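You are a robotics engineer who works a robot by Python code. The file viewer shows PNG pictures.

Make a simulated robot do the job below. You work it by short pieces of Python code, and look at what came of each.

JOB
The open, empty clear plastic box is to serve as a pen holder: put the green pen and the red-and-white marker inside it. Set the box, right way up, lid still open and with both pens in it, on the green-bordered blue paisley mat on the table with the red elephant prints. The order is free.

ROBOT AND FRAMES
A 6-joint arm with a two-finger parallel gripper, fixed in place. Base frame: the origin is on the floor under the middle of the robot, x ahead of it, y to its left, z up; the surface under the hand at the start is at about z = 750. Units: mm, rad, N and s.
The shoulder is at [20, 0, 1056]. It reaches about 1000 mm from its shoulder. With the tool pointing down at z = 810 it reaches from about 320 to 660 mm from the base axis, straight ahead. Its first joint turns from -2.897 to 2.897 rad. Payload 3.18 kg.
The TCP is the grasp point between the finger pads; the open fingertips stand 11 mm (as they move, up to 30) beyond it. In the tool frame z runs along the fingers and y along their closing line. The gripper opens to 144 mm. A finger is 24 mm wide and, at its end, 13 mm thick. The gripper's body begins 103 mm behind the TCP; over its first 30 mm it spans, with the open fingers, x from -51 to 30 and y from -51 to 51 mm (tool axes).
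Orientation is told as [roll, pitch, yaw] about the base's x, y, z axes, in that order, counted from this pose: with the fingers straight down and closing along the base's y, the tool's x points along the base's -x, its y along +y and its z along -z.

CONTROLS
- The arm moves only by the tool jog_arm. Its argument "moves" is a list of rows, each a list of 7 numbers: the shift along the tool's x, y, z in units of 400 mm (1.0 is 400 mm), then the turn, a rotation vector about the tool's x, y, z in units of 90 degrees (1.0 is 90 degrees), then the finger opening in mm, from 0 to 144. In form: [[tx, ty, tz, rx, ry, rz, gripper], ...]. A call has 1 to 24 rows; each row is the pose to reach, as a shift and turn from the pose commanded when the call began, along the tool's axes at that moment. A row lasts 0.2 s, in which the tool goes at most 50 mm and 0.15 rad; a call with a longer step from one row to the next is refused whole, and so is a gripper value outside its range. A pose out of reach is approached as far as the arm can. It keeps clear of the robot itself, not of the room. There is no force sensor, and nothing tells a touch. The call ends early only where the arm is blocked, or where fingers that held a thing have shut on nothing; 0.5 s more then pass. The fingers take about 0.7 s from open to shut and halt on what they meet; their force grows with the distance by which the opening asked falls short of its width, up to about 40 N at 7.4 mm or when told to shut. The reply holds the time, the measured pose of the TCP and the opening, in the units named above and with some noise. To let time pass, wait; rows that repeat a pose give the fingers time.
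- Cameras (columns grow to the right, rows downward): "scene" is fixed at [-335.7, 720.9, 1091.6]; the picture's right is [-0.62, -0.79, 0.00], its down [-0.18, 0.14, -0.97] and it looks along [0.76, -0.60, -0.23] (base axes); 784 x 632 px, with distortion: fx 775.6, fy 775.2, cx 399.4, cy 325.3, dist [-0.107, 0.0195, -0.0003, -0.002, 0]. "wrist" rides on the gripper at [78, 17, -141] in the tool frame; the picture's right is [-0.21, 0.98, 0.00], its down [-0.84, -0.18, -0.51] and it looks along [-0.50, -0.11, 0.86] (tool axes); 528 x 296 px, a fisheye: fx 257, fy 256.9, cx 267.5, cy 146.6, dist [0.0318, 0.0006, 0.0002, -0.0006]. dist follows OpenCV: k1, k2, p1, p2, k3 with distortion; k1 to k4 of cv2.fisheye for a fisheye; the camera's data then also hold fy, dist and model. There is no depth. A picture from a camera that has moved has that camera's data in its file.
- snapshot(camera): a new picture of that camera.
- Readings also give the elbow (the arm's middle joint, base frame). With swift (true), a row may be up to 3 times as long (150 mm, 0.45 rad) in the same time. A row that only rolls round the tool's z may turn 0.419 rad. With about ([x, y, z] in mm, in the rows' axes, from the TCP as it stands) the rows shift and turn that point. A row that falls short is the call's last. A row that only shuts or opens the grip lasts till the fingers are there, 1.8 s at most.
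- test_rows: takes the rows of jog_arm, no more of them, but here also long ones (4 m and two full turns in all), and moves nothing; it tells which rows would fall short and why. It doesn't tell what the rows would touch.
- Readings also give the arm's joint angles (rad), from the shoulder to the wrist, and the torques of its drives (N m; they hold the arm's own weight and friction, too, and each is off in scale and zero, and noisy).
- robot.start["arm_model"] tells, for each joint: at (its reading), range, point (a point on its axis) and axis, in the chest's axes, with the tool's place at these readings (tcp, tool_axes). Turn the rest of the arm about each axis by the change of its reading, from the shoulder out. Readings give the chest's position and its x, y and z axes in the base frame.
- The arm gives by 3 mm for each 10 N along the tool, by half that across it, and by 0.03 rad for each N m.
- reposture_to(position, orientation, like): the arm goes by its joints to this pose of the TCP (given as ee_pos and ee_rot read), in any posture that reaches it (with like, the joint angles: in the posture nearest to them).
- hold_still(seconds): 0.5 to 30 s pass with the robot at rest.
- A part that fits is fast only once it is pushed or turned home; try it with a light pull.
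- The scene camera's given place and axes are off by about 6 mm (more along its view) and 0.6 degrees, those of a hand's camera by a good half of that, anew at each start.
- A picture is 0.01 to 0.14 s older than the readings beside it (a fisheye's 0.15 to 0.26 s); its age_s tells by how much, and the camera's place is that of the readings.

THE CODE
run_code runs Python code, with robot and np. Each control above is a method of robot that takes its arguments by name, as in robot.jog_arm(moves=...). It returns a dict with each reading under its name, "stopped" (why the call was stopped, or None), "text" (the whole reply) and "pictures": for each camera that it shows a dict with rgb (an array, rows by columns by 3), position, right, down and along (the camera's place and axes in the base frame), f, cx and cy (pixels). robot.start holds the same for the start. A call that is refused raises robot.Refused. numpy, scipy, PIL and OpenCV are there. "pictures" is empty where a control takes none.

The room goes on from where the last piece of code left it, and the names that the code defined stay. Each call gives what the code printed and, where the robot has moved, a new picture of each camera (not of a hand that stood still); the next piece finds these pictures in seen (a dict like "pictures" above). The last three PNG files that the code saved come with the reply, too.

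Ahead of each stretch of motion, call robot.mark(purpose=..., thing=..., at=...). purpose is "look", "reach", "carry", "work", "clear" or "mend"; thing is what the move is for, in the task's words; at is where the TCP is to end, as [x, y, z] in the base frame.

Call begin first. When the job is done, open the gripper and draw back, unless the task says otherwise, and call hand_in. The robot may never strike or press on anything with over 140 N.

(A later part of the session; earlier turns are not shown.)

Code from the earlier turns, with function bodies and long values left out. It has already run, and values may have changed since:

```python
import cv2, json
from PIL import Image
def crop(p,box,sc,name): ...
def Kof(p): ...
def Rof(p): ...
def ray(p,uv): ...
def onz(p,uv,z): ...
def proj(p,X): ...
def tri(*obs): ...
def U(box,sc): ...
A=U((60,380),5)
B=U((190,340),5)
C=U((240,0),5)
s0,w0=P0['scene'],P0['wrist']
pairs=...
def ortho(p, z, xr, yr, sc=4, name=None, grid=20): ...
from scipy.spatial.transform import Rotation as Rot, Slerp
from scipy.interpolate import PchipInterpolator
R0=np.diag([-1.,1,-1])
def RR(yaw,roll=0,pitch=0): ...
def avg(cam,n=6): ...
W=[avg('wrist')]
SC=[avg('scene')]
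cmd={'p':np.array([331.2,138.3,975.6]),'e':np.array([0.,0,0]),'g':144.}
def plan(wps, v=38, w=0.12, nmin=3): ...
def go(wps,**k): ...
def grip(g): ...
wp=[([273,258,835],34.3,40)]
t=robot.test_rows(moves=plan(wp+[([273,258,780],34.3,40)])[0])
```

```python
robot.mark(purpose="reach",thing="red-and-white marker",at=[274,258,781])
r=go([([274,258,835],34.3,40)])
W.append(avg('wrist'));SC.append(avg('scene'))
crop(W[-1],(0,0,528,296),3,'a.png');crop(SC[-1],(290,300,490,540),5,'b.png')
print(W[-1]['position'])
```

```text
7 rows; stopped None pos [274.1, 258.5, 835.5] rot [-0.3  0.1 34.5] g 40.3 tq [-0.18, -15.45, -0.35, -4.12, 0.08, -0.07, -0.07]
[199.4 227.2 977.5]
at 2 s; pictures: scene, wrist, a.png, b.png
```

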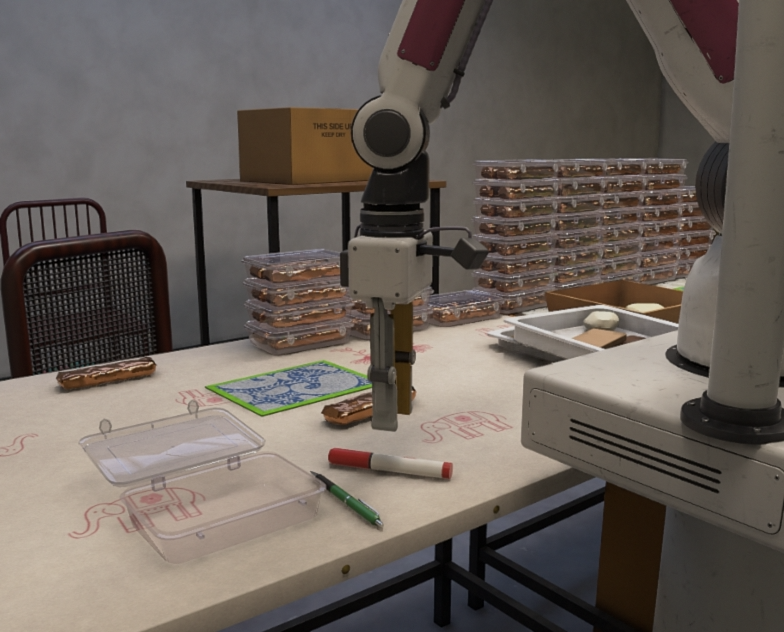

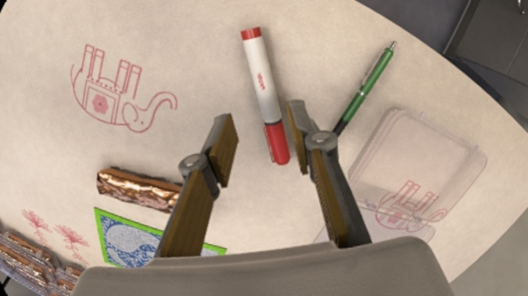

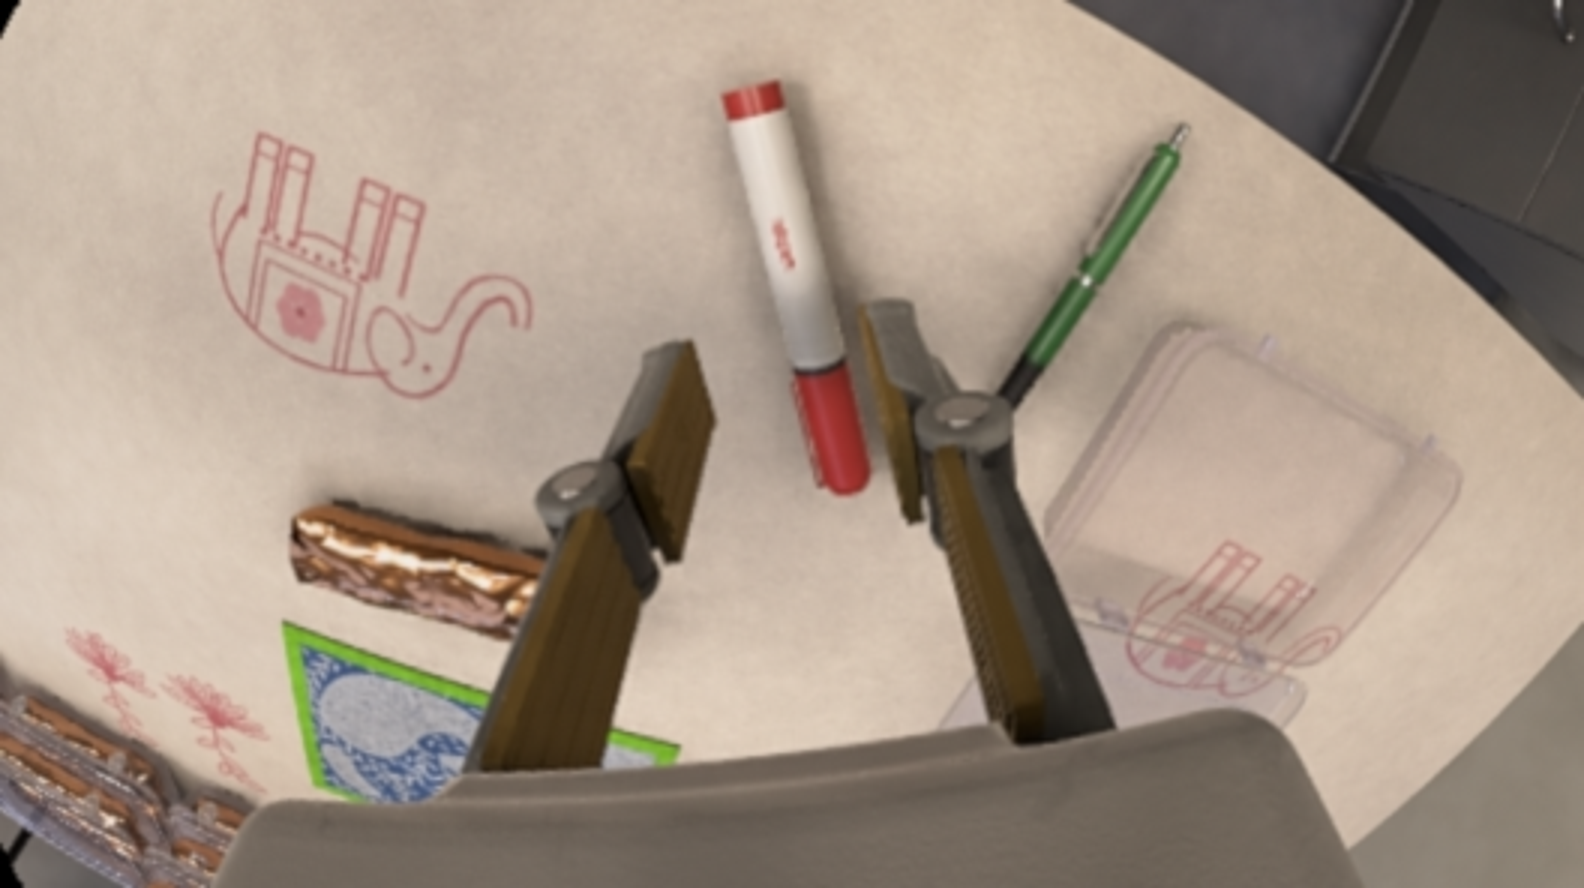

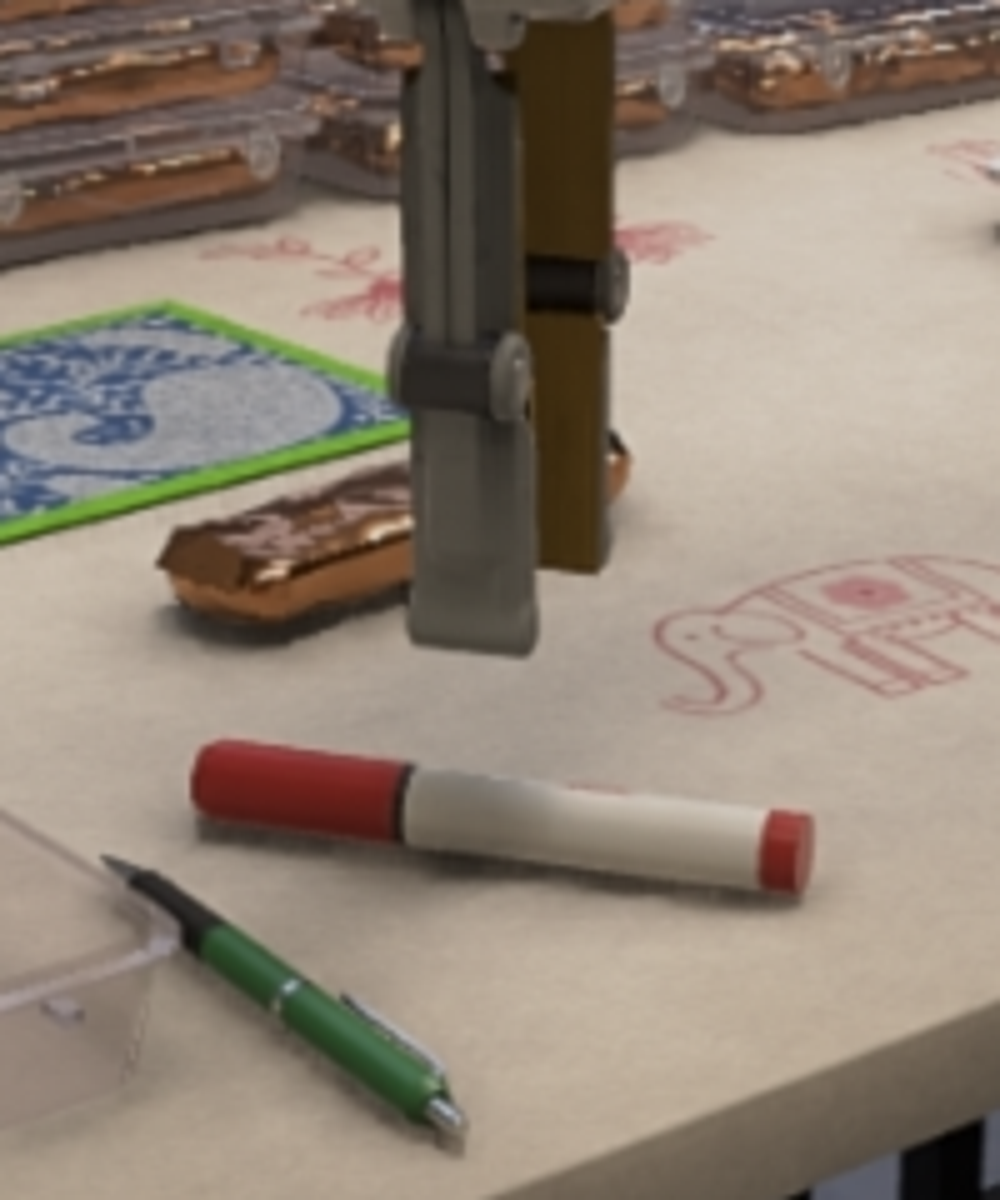

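```python
from scipy.optimize import least_squares
D=U((0,0),3);E=U((290,300),5);F=U((350,60),5)
w1,s1=W[1],SC[1]
T=[(np.array([331.2,138.1,975.9]),RR(0)),(np.array([274.1,258.4,835.7]),RR(34.5,-.3,.1))]
obs={k:[('s',s0,a),('w',w0,b)] for k,(a,b) in pairs.items() if k!='ring'}
obs['eye'].append(('w',w1,D(427,368)));obs['flower'].append(('w',w1,D(1185,652)))
obs['mat_nr'].append(('w',w1,D(282,621)));obs['mat_nl'].append(('w',w1,D(682,745)))
obs['flower3']=[('s',s0,E(866,592)),('w',w0,(234.6,80.6)),('w',w1,D(301,312))]
obs['penring']=[('s',s0,B(785,800)),('w',w1,D(1087,281))]
obs['penend']=[('s',s0,B(957,921)),('w',w1,D(1186,126))]
obs['latch1']=[('s',s0,A(1212,610)),('w',w1,D(1267,345))]
obs['latch2']=[('s',s0,A(703,777)),('w',w1,D(1428,443))]
obs['mend']=[('s',s0,B(1303,655)),('w',w1,D(751,87))]
table=['eye','eye2','flower','flower2','flower3']
fing=[(1,'w',w1,D(692,341),(1,-20.15)),(1,'w',w1,D(716,418),(-1,-20.15)),(1,'w',w1,D(859,307),(1,20.15)),
(1,'s',s0,E(599,573),(1,-20.15)),
(0,'w',w0,C(625,497),(1,71.9)),(0,'w',w0,C(629,648),(-1,71.9)),(0,'w',w0,(159.5,138.3),(1,-71.9)),(0,'w',w0,(171.3,164.5),(-1,-71.9)),
(0,'s',s0,F(737,955),(1,-71.9)),(0,'s',s0,F(665,947),(-1,-71.9)),(0,'s',s0,F(255,1009),(1,71.9))]
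def adj(p,x):
    q=dict(p);R=Rof(p);q['position']=p['position']+R@x[:3];R2=R@Rot.from_rotvec(np.radians(x[3:6])).as_matrix()
    q['right'],q['down'],q['along']=R2.T;return q
def solve():
    global cal
    keys=list(obs);X0=np.array([tri(*[(p,uv) for _,p,uv in obs[k]])[0] for k in keys])
    def res(x):
        c={'s':x[:6],'w':x[6:12]};zt,e0,e1,hw=x[12:16];X=x[16:].reshape(-1,3)
        o=[x[:3]/[4,4,7],x[3:6]/.4,x[6:9]/2.5,x[9:12]/.25,[(zt-750)/4,(e0-11)/1,(e1-29.5)/1.,(hw-11.5)/1]]
        for k,P in zip(keys,X):
            for t,p,uv in obs[k]: o.append((proj(adj(p,c[t]),P)[0]-uv)/.6)
            if k in table:o.append([(P[2]-zt)/.2])
        for i,t,p,uv,(sx,y) in fing:
            P=T[i][0]+T[i][1]@[sx*hw,y,e0 if i==0 else e1];o.append((proj(adj(p,c[t]),P)[0]-uv)/.8)
        return np.concatenate(o)
    s=least_squares(res,np.r_[np.zeros(12),749,11,29.5,11.5,X0.ravel()],loss='soft_l1')
    cal=s.x[:16];print(np.round(cal,2).tolist(),'rms',np.sqrt(np.mean(s.fun**2)))
    print('sd',np.sqrt(np.diag(np.linalg.inv(s.jac.T@s.jac)))[:16].round(2).tolist())
    return dict(zip(keys,s.x[16:].reshape(-1,3)))
pts=solve()
for k,v in pts.items():print(k,v)
cs=lambda p:adj(p,cal[:6]);cw=lambda p:adj(p,cal[6:12])
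ortho(cw(w1),cal[12]+9,(160,360),(180,380),5,'a.png')
ortho(cw(w1),779,(190,370),(340,560),5,'b.png')
ortho(cs(s1),779,(190,370),(340,560),5,'c.png');
```

```text
[3.16, -1.83, -19.46, -0.12, -0.62, -0.18, 4.21, 0.68, -2.98, -0.07, 0.21, -0.11, 745.14, 10.42, 30.75, 11.56] rms 0.894547809118011
sd [2.95, 2.6, 5.13, 0.16, 0.19, 0.14, 0.87, 0.78, 1.22, 0.18, 0.21, 0.13, 1.72, 1.04, 1.22, 0.27]
mat_nl [508.9 293.7 748. ]
mat_nr [521.3  82.1 748.2]
mat_fr [683.2  90.2 747.5]
mat_fl [670.7 302.2 746.4]
pentip [316.9 337.3 750.2]
tab1 [456.1 408.1 799.2]
tab2 [454.3 509.9 799.2]
flower [364.6 496.3 745.2]
flower2 [612.6 313.7 745.1]
eye [350.1 145.4 745.2]
eye2 [370.4 551.5 745.1]
flower3 [346.6  90.1 745.2]
penring [232.9 344.5 751.3]
penend [172.5 347.8 751.7]
latch1 [219.2 403.6 772.3]
latch2 [217.2 505.1 772. ]
mend [219.  223.1 754.3]
at 2 s; pictures: a.png, b.png, c.png
```

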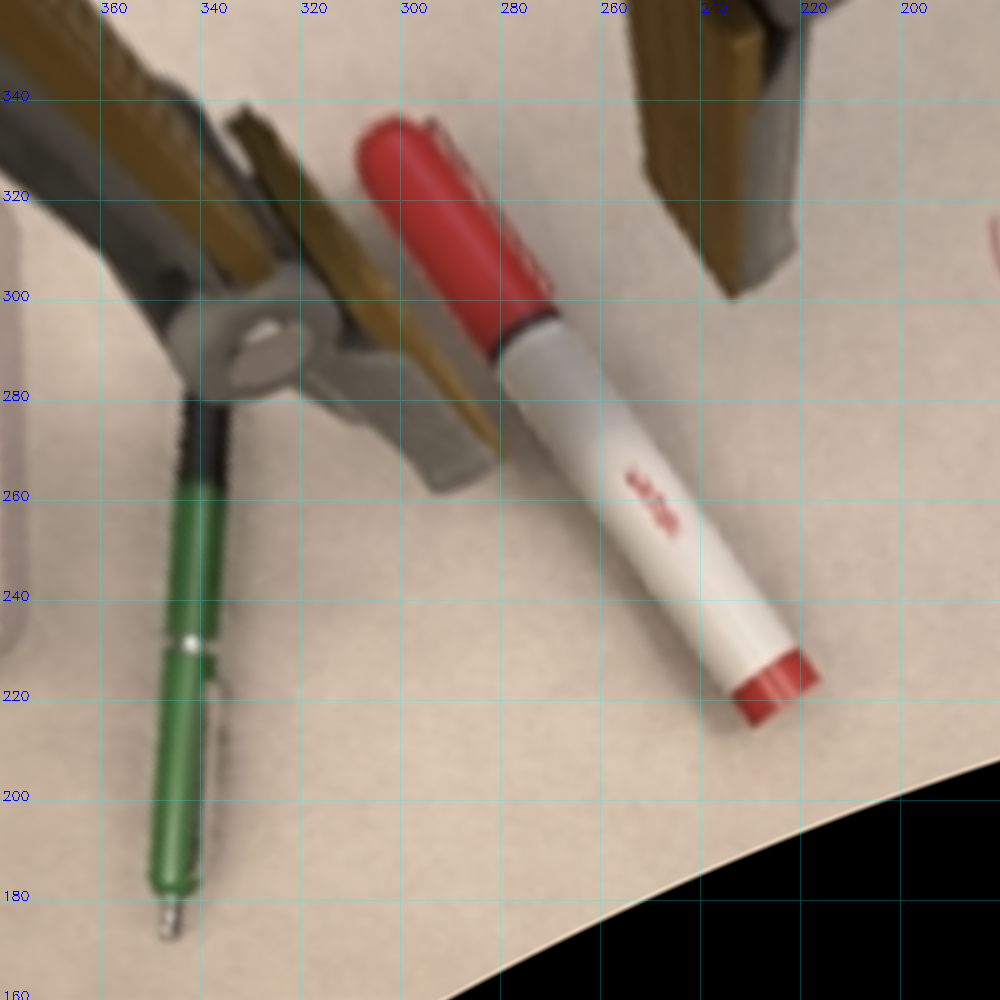

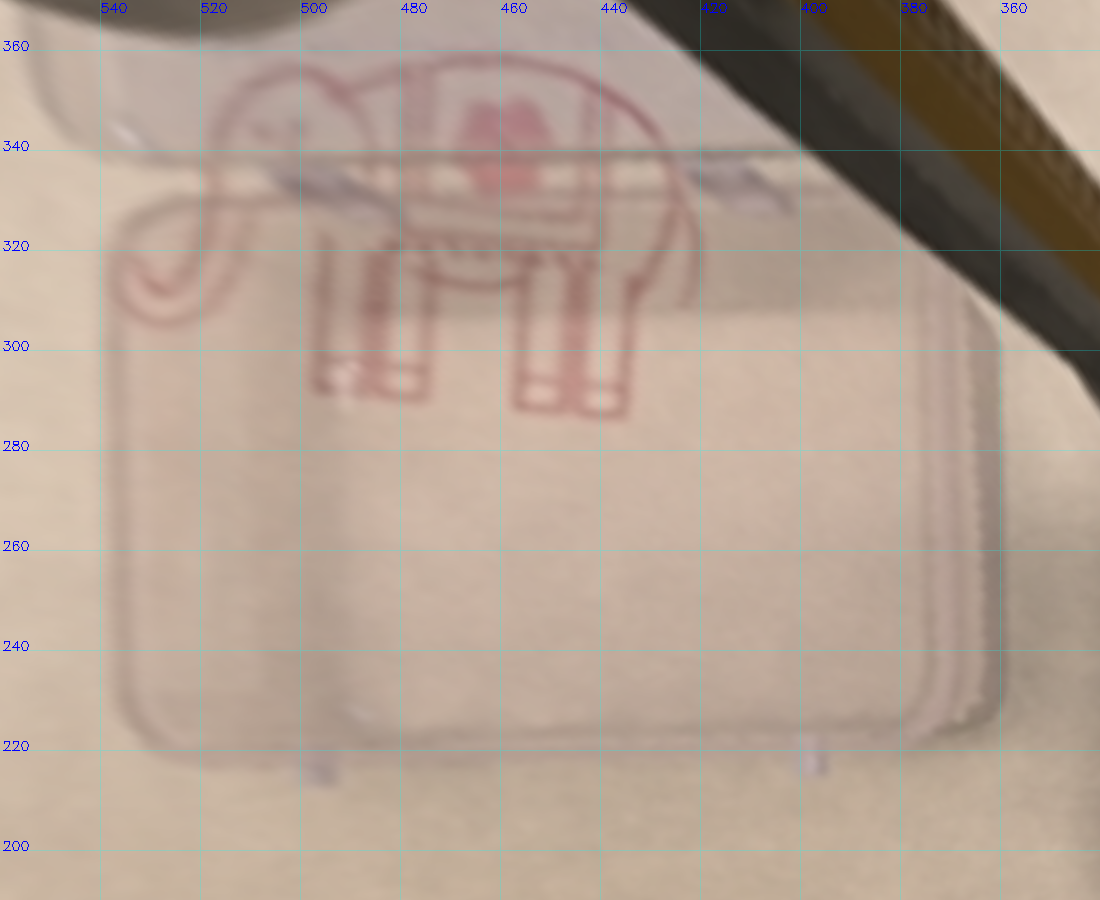

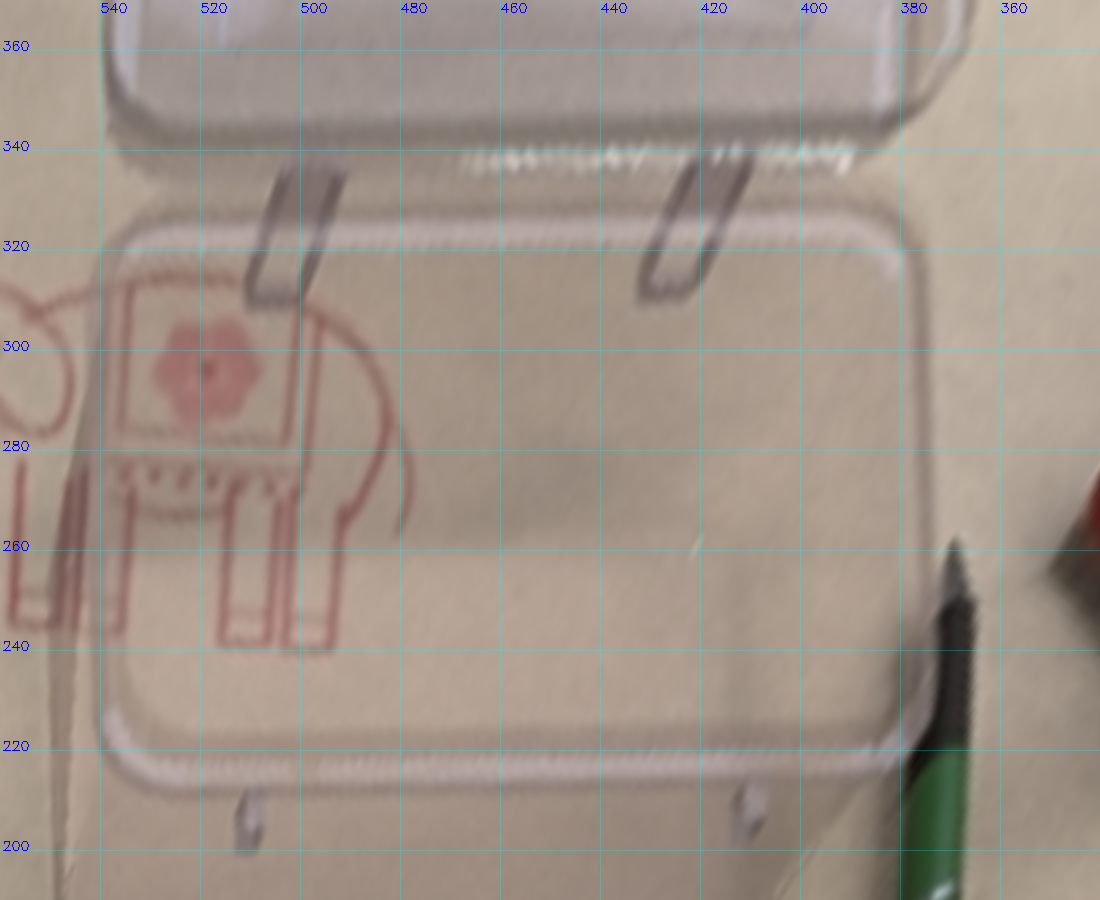

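```python
def patch(p,c,z,h=24,sc=2):
    xs=np.arange(-h,h+1e-6,1/sc);Y,X=np.meshgrid(xs+c[1],xs+c[0]);uv=proj(p,np.c_[X.ravel(),Y.ravel(),np.full(X.size,z)]).astype(np.float32)
    if uv.min()<0 or uv[:,0].max()>p['rgb'].shape[1]-1 or uv[:,1].max()>p['rgb'].shape[0]-1: return None
    im=cv2.remap(p['rgb'].astype(np.float32),uv[:,0].reshape(X.shape),uv[:,1].reshape(X.shape),cv2.INTER_CUBIC)
    g=np.log(im[...,1].clip(5));return cv2.GaussianBlur(g,(0,0),1.2*sc)-cv2.GaussianBlur(g,(0,0),5*sc)
def match(pa,pb,c,z,h=16,m=7,sc=2):
    a=patch(pa,c,z,h+m,sc);b=patch(pb,c,z,h+m,sc)
    if a is None or b is None:return None
    r=cv2.matchTemplate(b,a[m*sc:-m*sc,m*sc:-m*sc],cv2.TM_CCOEFF_NORMED);i,j=np.unravel_index(r.argmax(),r.shape)
    if r.max()<.75 or min(i,j)==0 or max(i,j)==r.shape[0]-1:return None
    di=(r[i-1,j]-r[i+1,j])/(2*(r[i-1,j]-2*r[i,j]+r[i+1,j]));dj=(r[i,j-1]-r[i,j+1])/(2*(r[i,j-1]-2*r[i,j]+r[i,j+1]))
    return proj(pb,[c[0]+(i+di)/sc-m,c[1]+(j+dj)/sc-m,z])[0]
ortho(cw(w0),cal[12],(240,760),(-130,720),1.6,'a.png',grid=40)
for k in obs:
    print(k,[ (proj(cs(p) if t=='s' else cw(p),pts[k])[0]-uv).round(1).tolist() for t,p,uv in obs[k]])
for i,t,p,uv,(sx,y) in fing:
    P=T[i][0]+T[i][1]@[sx*cal[15],y,cal[13+i]];print(i,t,sx,y,proj(cs(p) if t=='s' else cw(p),P)[0]-uv,proj(p,P)[0]-uv)
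print([ (k,tri((w0,obs[k][1][2]),(w1,obs[k][2][2]))) for k in obs if len(obs[k])==3])
crop(w0,(90,120,200,230),8,'b.png');crop(w1,(170,85,350,200),7,'c.png')
```

```text
mat_nl [[-0.1, 0.1], [0.3, -0.4], [-0.7, 0.2]]
mat_nr [[0.1, 0.2], [0.6, 0.1], [-0.4, -0.1]]
mat_fr [[0.3, 0.2], [0.3, 0.3]]
mat_fl [[0.1, 0.1], [0.2, 0.2]]
pentip [[-0.3, -0.1], [-0.4, -0.3]]
tab1 [[0.1, 0.1], [0.2, 0.1]]
tab2 [[-0.1, -0.1], [-0.2, -0.1]]
flower [[-0.0, 0.2], [0.1, -0.8], [-0.6, 0.3]]
flower2 [[0.2, -0.3], [0.5, 0.1]]
eye [[-0.6, 0.4], [-0.0, -0.1], [-0.4, -0.1]]
eye2 [[-0.2, -0.7], [-0.1, -0.7]]
flower3 [[-0.3, 0.5], [-0.1, -0.2], [-0.3, 0.1]]
penring [[1.1, 0.3], [0.2, 1.4]]
penend [[0.2, 0.1], [0.1, 0.2]]
latch1 [[0.4, 0.2], [0.1, 0.5]]
latch2 [[0.1, 0.1], [0.1, 0.2]]
mend [[-0.2, -0.0], [-0.1, -0.1]]
1 w 1 -20.15 [ 2.4 -0.4] [8.4 0.4]
1 w -1 -20.15 [2.3 0.5] [8.2 1.6]
1 w 1 20.15 [0.2 0.3] [7.2 0.9]
1 s 1 -20.15 [-1.2 -0.8] [-6.3  1.3]
0 w 1 71.9 [-2.4 -0.4] [5.9 0.2]
0 w -1 71.9 [-2.  -0.1] [6.  0.8]
0 w 1 -71.9 [ 0.4 -0.2] [5.  1.2]
0 w -1 -71.9 [ 0.4 -0.5] [5.1 1.3]
0 s 1 -71.9 [-1.5 -0.7] [-5.7 -2.3]
0 s -1 -71.9 [-0.1 -1.2] [-4.8 -2.8]
0 s 1 71.9 [ 1.6 -0.6] [-4.2 -2.1]
[('mat_nl', (array([509.4, 288.2, 745.2]), [1.1, 1.1])), ('mat_nr', (array([520.2,  76.9, 746.4]), [1.8, 1.8])), ('flower', (array([365.9, 489.7, 743.2]), [0.4, 0.4])), ('eye', (array([349.8, 141.1, 744.5]), [1.3, 1.3])), ('flower3', (array([346.6,  85.9, 743.7]), [1.1, 1.1]))]
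at 2 s; pictures: a.png, b.png, c.png
```

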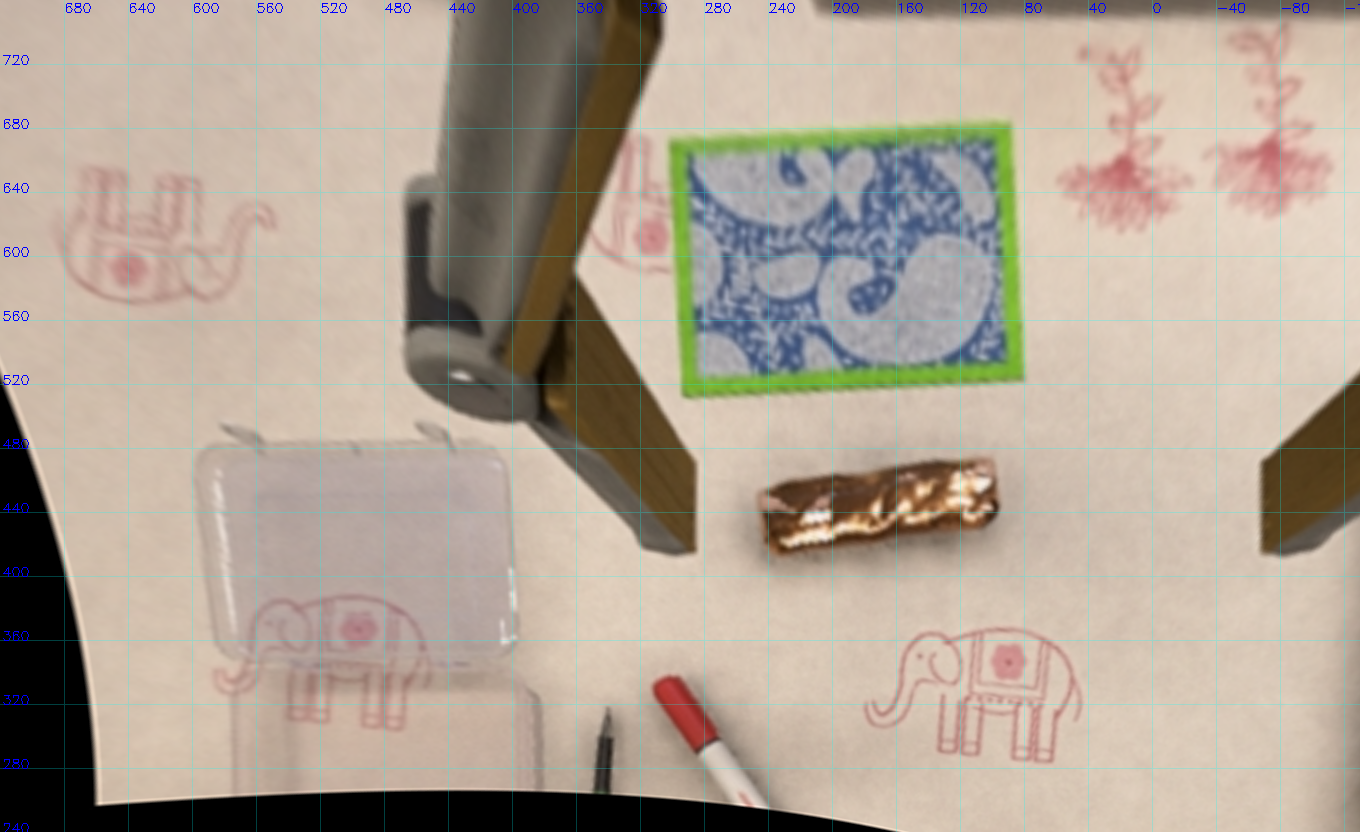

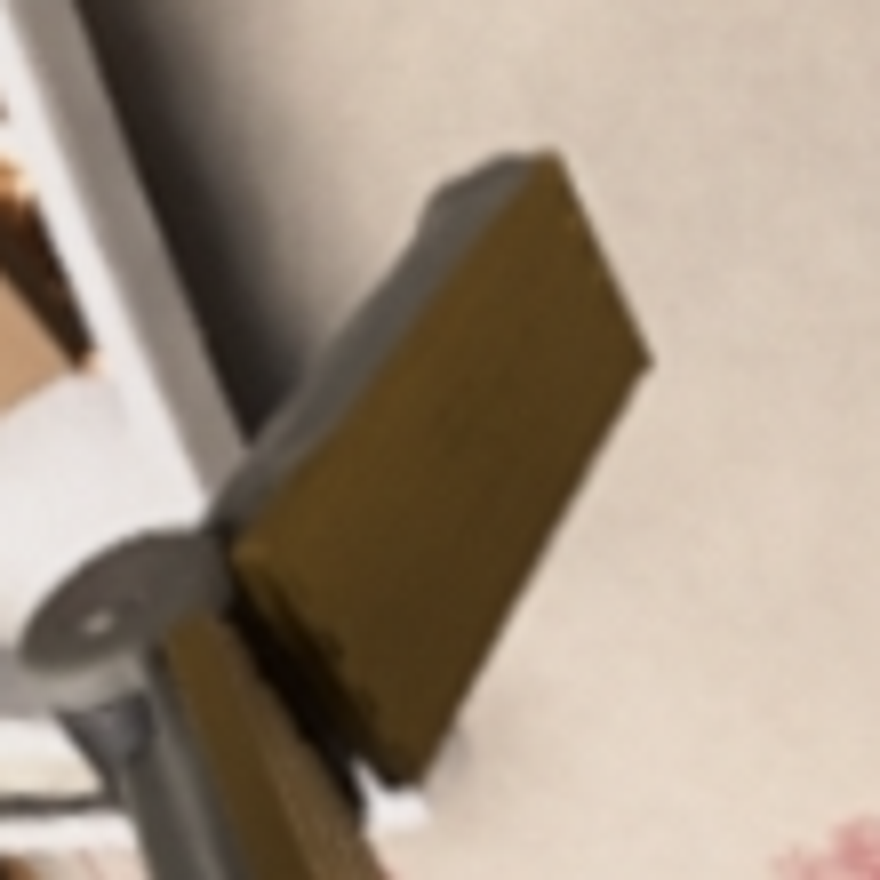

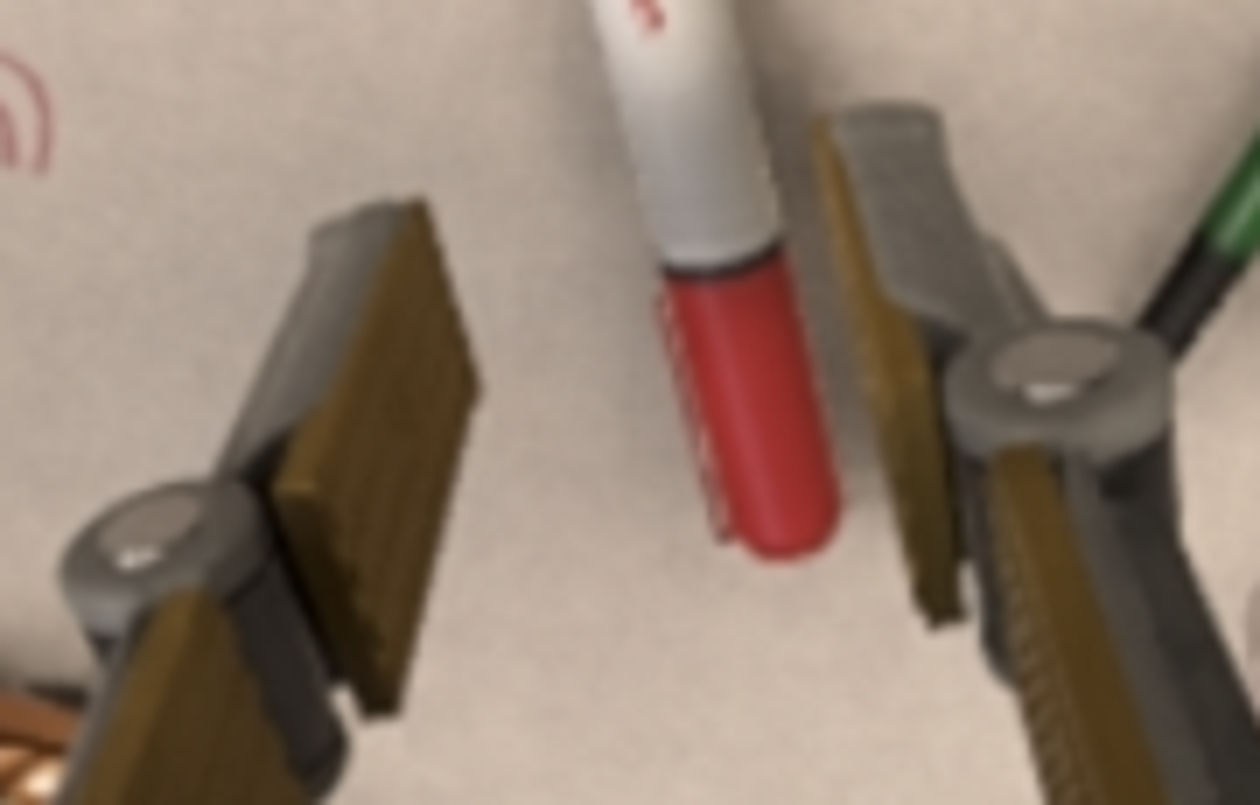

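```python
cands=[(300,70),(300,125),(350,65),(346,90),(345,140),(320,165),(640,20),(700,18),(650,-72),(715,-75),(320,485),(320,530),(365,496),(365,470),(370,535),(340,572),(592,640),(630,610),(635,655),(620,560),(595,595)]
def dense(ws):
    for k in [k for k in obs if k.startswith('d_')]: obs.pop(k);table.remove(k)
    for c in cands:
        o=[('w',w0,proj(cw(w0),[*c,cal[12]])[0])]
        for t,p in [('s',SC[0])]+[('w',w) for w in ws]:
            uv=match(cw(W[0]),cs(p) if t=='s' else cw(p),c,cal[12])
            if uv is not None:o.append((t,p,uv))
        if len(o)>1: k='d_%d_%d'%c;obs[k]=o;table.append(k)
    print({k:len(v) for k,v in obs.items() if k.startswith('d_')})
def solve(ws):
    global cal,vn
    keys=list(obs);X0=np.array([tri(*[(cs(p) if t=='s' else cw(p),uv) for t,p,uv in obs[k]])[0] for k in keys]);nv=len(ws);ix={id(w):i for i,w in enumerate(ws)}
    def res(x):
        c={'s':x[:6],'w':x[6:12]};zt,e0,e1,hw,dy=x[12:17];V=x[17:17+6*nv].reshape(-1,6);X=x[17+6*nv:].reshape(-1,3)
        cam={id(w):adj(w,c['w']+V[i]) for i,w in enumerate(ws)};sc=adj(s0,c['s'])
        o=[x[:3]/[4,4,8],x[3:6]/.4,x[6:9]/2.5,x[9:12]/.25,[(zt-750)/4,(e0-11)/.7,(e1-29.7)/.7,(hw-11.5)/1,dy/1.5],(V/[.3,.3,.3,.06,.06,.06]).ravel()]
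        for k,P in zip(keys,X):
            for t,p,uv in obs[k]: o.append((proj(sc if t=='s' else cam[id(p)],P)[0]-uv)/(.25 if k.startswith('d_') else .6))
            if k in table:o.append([(P[2]-zt)/.1])
        for i,t,p,uv,(sx,y) in fing:
            P=T[i][0]+T[i][1]@[sx*hw,y+np.sign(y)*dy,e0 if i==0 else e1];o.append((proj(adj(p,c[t]),P)[0]-uv)/.7)
        return np.concatenate(o)
    s=least_squares(res,np.r_[cal[:16],0,np.zeros(6*nv),X0.ravel()],loss='soft_l1',f_scale=2,max_nfev=30)
    cal=s.x[:17];print(np.round(cal,2).tolist(),'rms',np.sqrt(np.mean(s.fun**2)))
    print('sd',np.sqrt(np.diag(np.linalg.inv(s.jac.T@s.jac)))[:17].round(2).tolist())
    return dict(zip(keys,s.x[17+6*nv:].reshape(-1,3)))
dense([w1]);pts=solve([w0,w1])
for k,v in pts.items():
    if not k.startswith('d_'):print(k,v)
zt=cal[12]
print('marker',onz(cw(w1),D(751,87),zt+9),onz(cw(w1),D(848,487),zt+12),onz(cw(w1),D(819,366),zt+9))
ortho(cw(w1),zt+9,(160,360),(180,380),5,'a.png')
ortho(cw(w1),zt+32,(190,370),(340,560),5,'b.png')
ortho(cs(s1),zt+32,(190,370),(340,560),5,'c.png');
```

```text
{'d_300_70': 3, 'd_300_125': 3, 'd_350_65': 3, 'd_346_90': 3, 'd_345_140': 3, 'd_320_165': 3, 'd_640_20': 3, 'd_700_18': 3, 'd_650_-72': 3, 'd_715_-75': 3, 'd_320_485': 3, 'd_320_530': 3, 'd_365_496': 3, 'd_365_470': 3, 'd_370_535': 3}
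[0.72, -1.92, -15.2, -0.07, -0.42, -0.1, 4.15, 1.2, -3.93, 0.07, 0.2, -0.17, 747.82, 10.57, 30.49, 11.71, 1.5] rms 0.6025345400377741
sd [2.1, 0.95, 2.47, 0.05, 0.14, 0.06, 0.43, 0.52, 0.8, 0.11, 0.1, 0.12, 0.89, 0.61, 0.66, 0.23, 0.3]
mat_nl [505.8 293.1 750.8]
mat_nr [518.2  82.8 750.8]
mat_fr [676.5  92.1 751.5]
mat_fl [664.1 302.1 750.3]
pentip [315.1 337.2 752.8]
tab1 [452.7 407.3 801.9]
tab2 [450.5 508.4 802.1]
flower [363.1 494.6 747.8]
flower2 [608.1 313.1 747.8]
eye [348.5 145.7 747.8]
eye2 [367.9 549.9 747.8]
flower3 [345.1  90.7 747.8]
penring [232.8 343.9 753.1]
penend [172.8 347.4 753.5]
latch1 [219.5 402.8 774.1]
latch2 [217.7 503.8 773.9]
mend [218.9 222.9 756. ]
marker [218.5 222.9 756.8] [328.8 301.5 759.8] [291.6 274.7 756.8]
at 2 s; pictures: a.png, b.png, c.png
```

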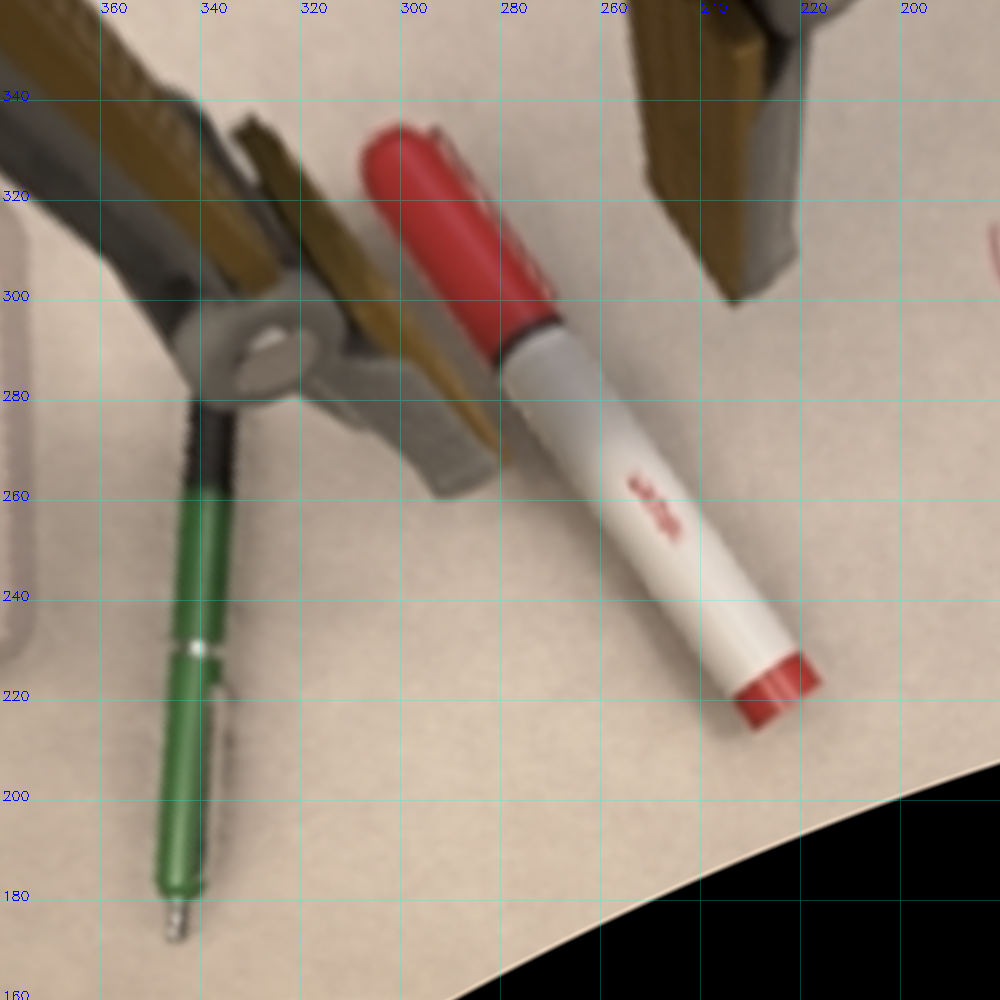

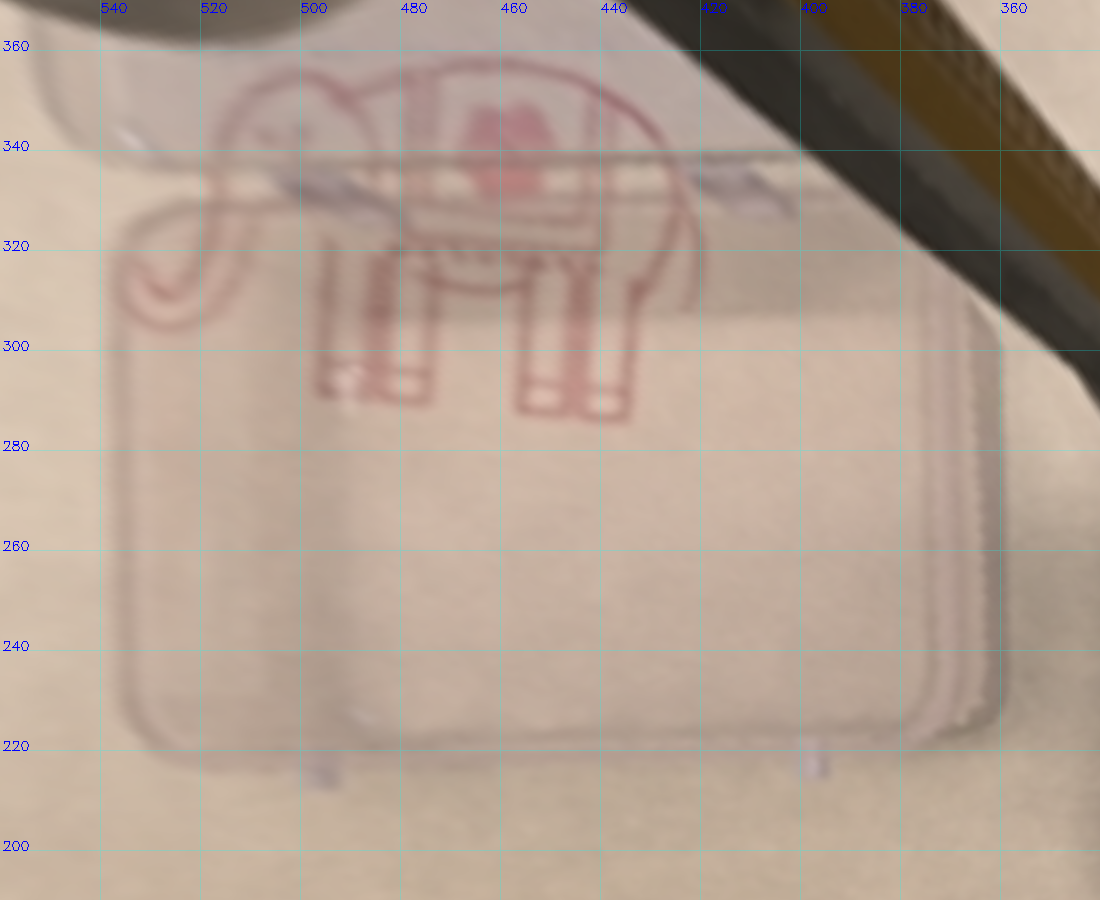

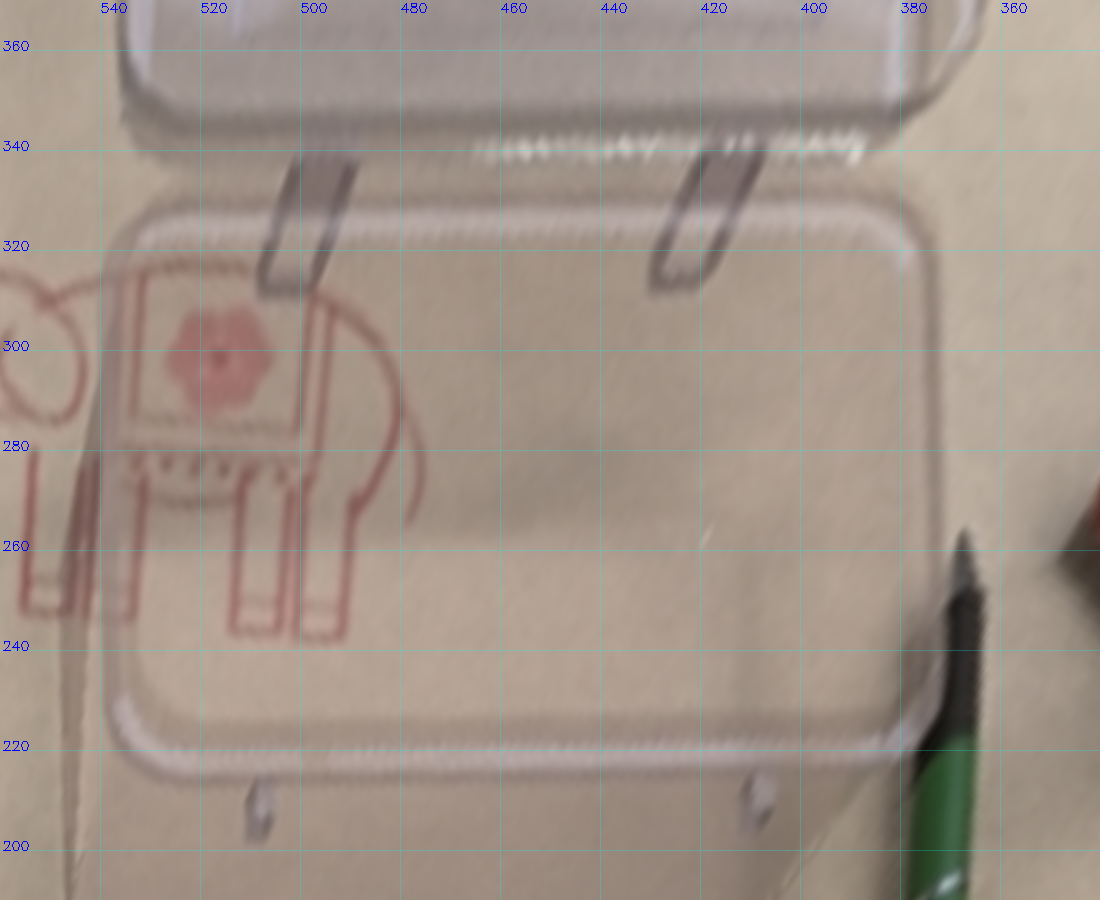

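```python
robot.mark(purpose="reach",thing="red-and-white marker",at=[273.6,262,781.5])
r=go([([273.6,261.8,781.5],35.2,40)],v=25)
r=grip(0)
W.append(avg('wrist'));SC.append(avg('scene'))
crop(W[-1],(0,0,528,296),3,'a.png');crop(SC[-1],(290,380,490,540),5,'b.png')
```

```text
4 rows; stopped None pos [272.7, 262.2, 782.8] rot [-0.2 -0.1 34.8] g 40.3 tq [0.13, -16.63, -0.06, -2.86, 0.08, -0.09, -0.06]
grip; stopped None pos [272.7, 262.0, 782.3] rot [-0.2 -0.1 35.4] g 16.9 tq [0.37, -16.92, -0.61, -3.15, 0.07, -0.02, -0.1]
at 4 s; pictures: scene, wrist, a.png, b.png
```

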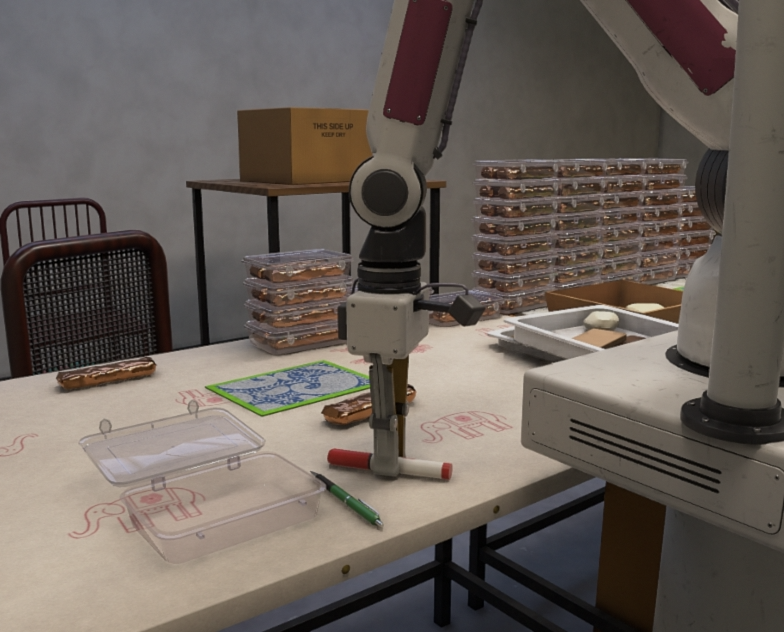

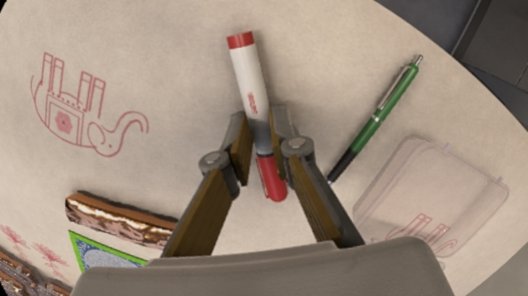

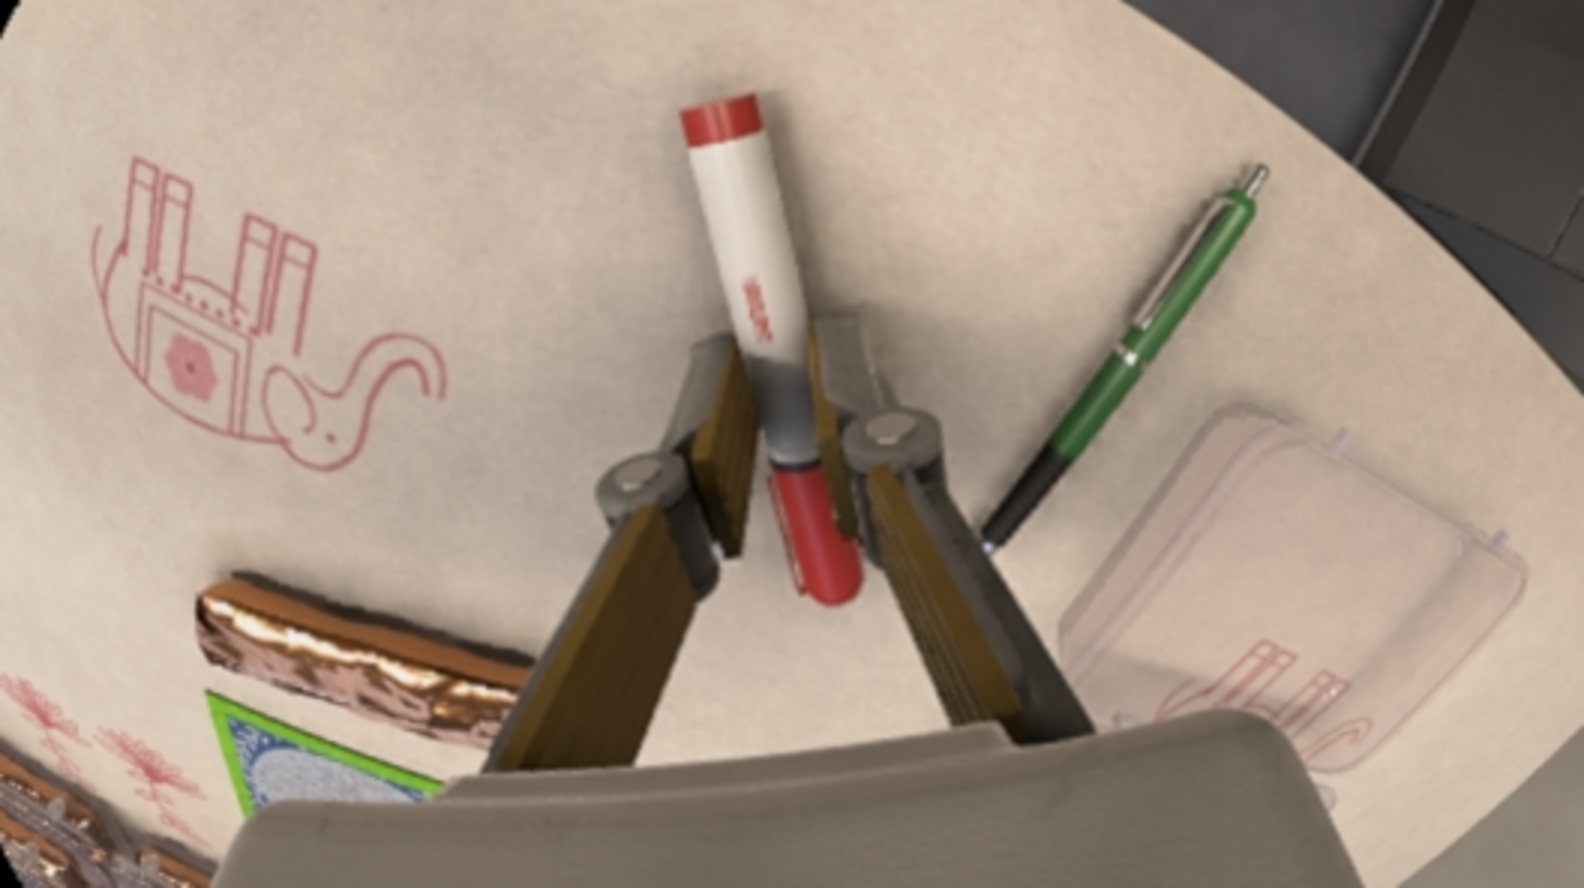

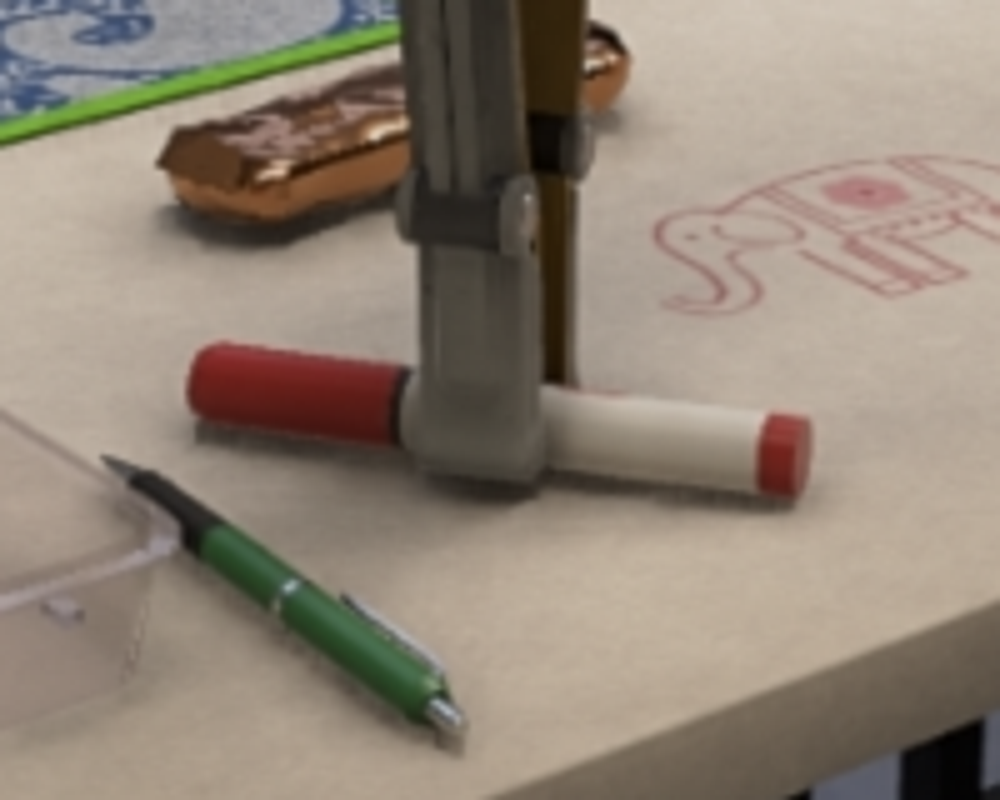

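```python
robot.mark(purpose="carry",thing="red-and-white marker",at=[296,453.5,784])
r=go([([275,268,822],38,0),([285,355,850],66,0),([296,453.3,828],90.8,0)])
W.append(avg('wrist'));SC.append(avg('scene'))
crop(W[-1],(0,0,528,296),3,'a.png')
ortho(cw(W[-1]),779,(190,370),(340,560),5,'b.png')
ortho(cw(W[-1]),750,(190,370),(340,560),5,'c.png');
```

```text
10 rows; stopped None pos [296.2, 453.0, 828.3] rot [-0.2 -0.1 90.7] g 16.9 tq [-0.26, -22.92, -0.42, -6.09, -0.13, -0.09, -0.06]
at 7 s; pictures: scene, wrist, a.png, b.png, c.png
```

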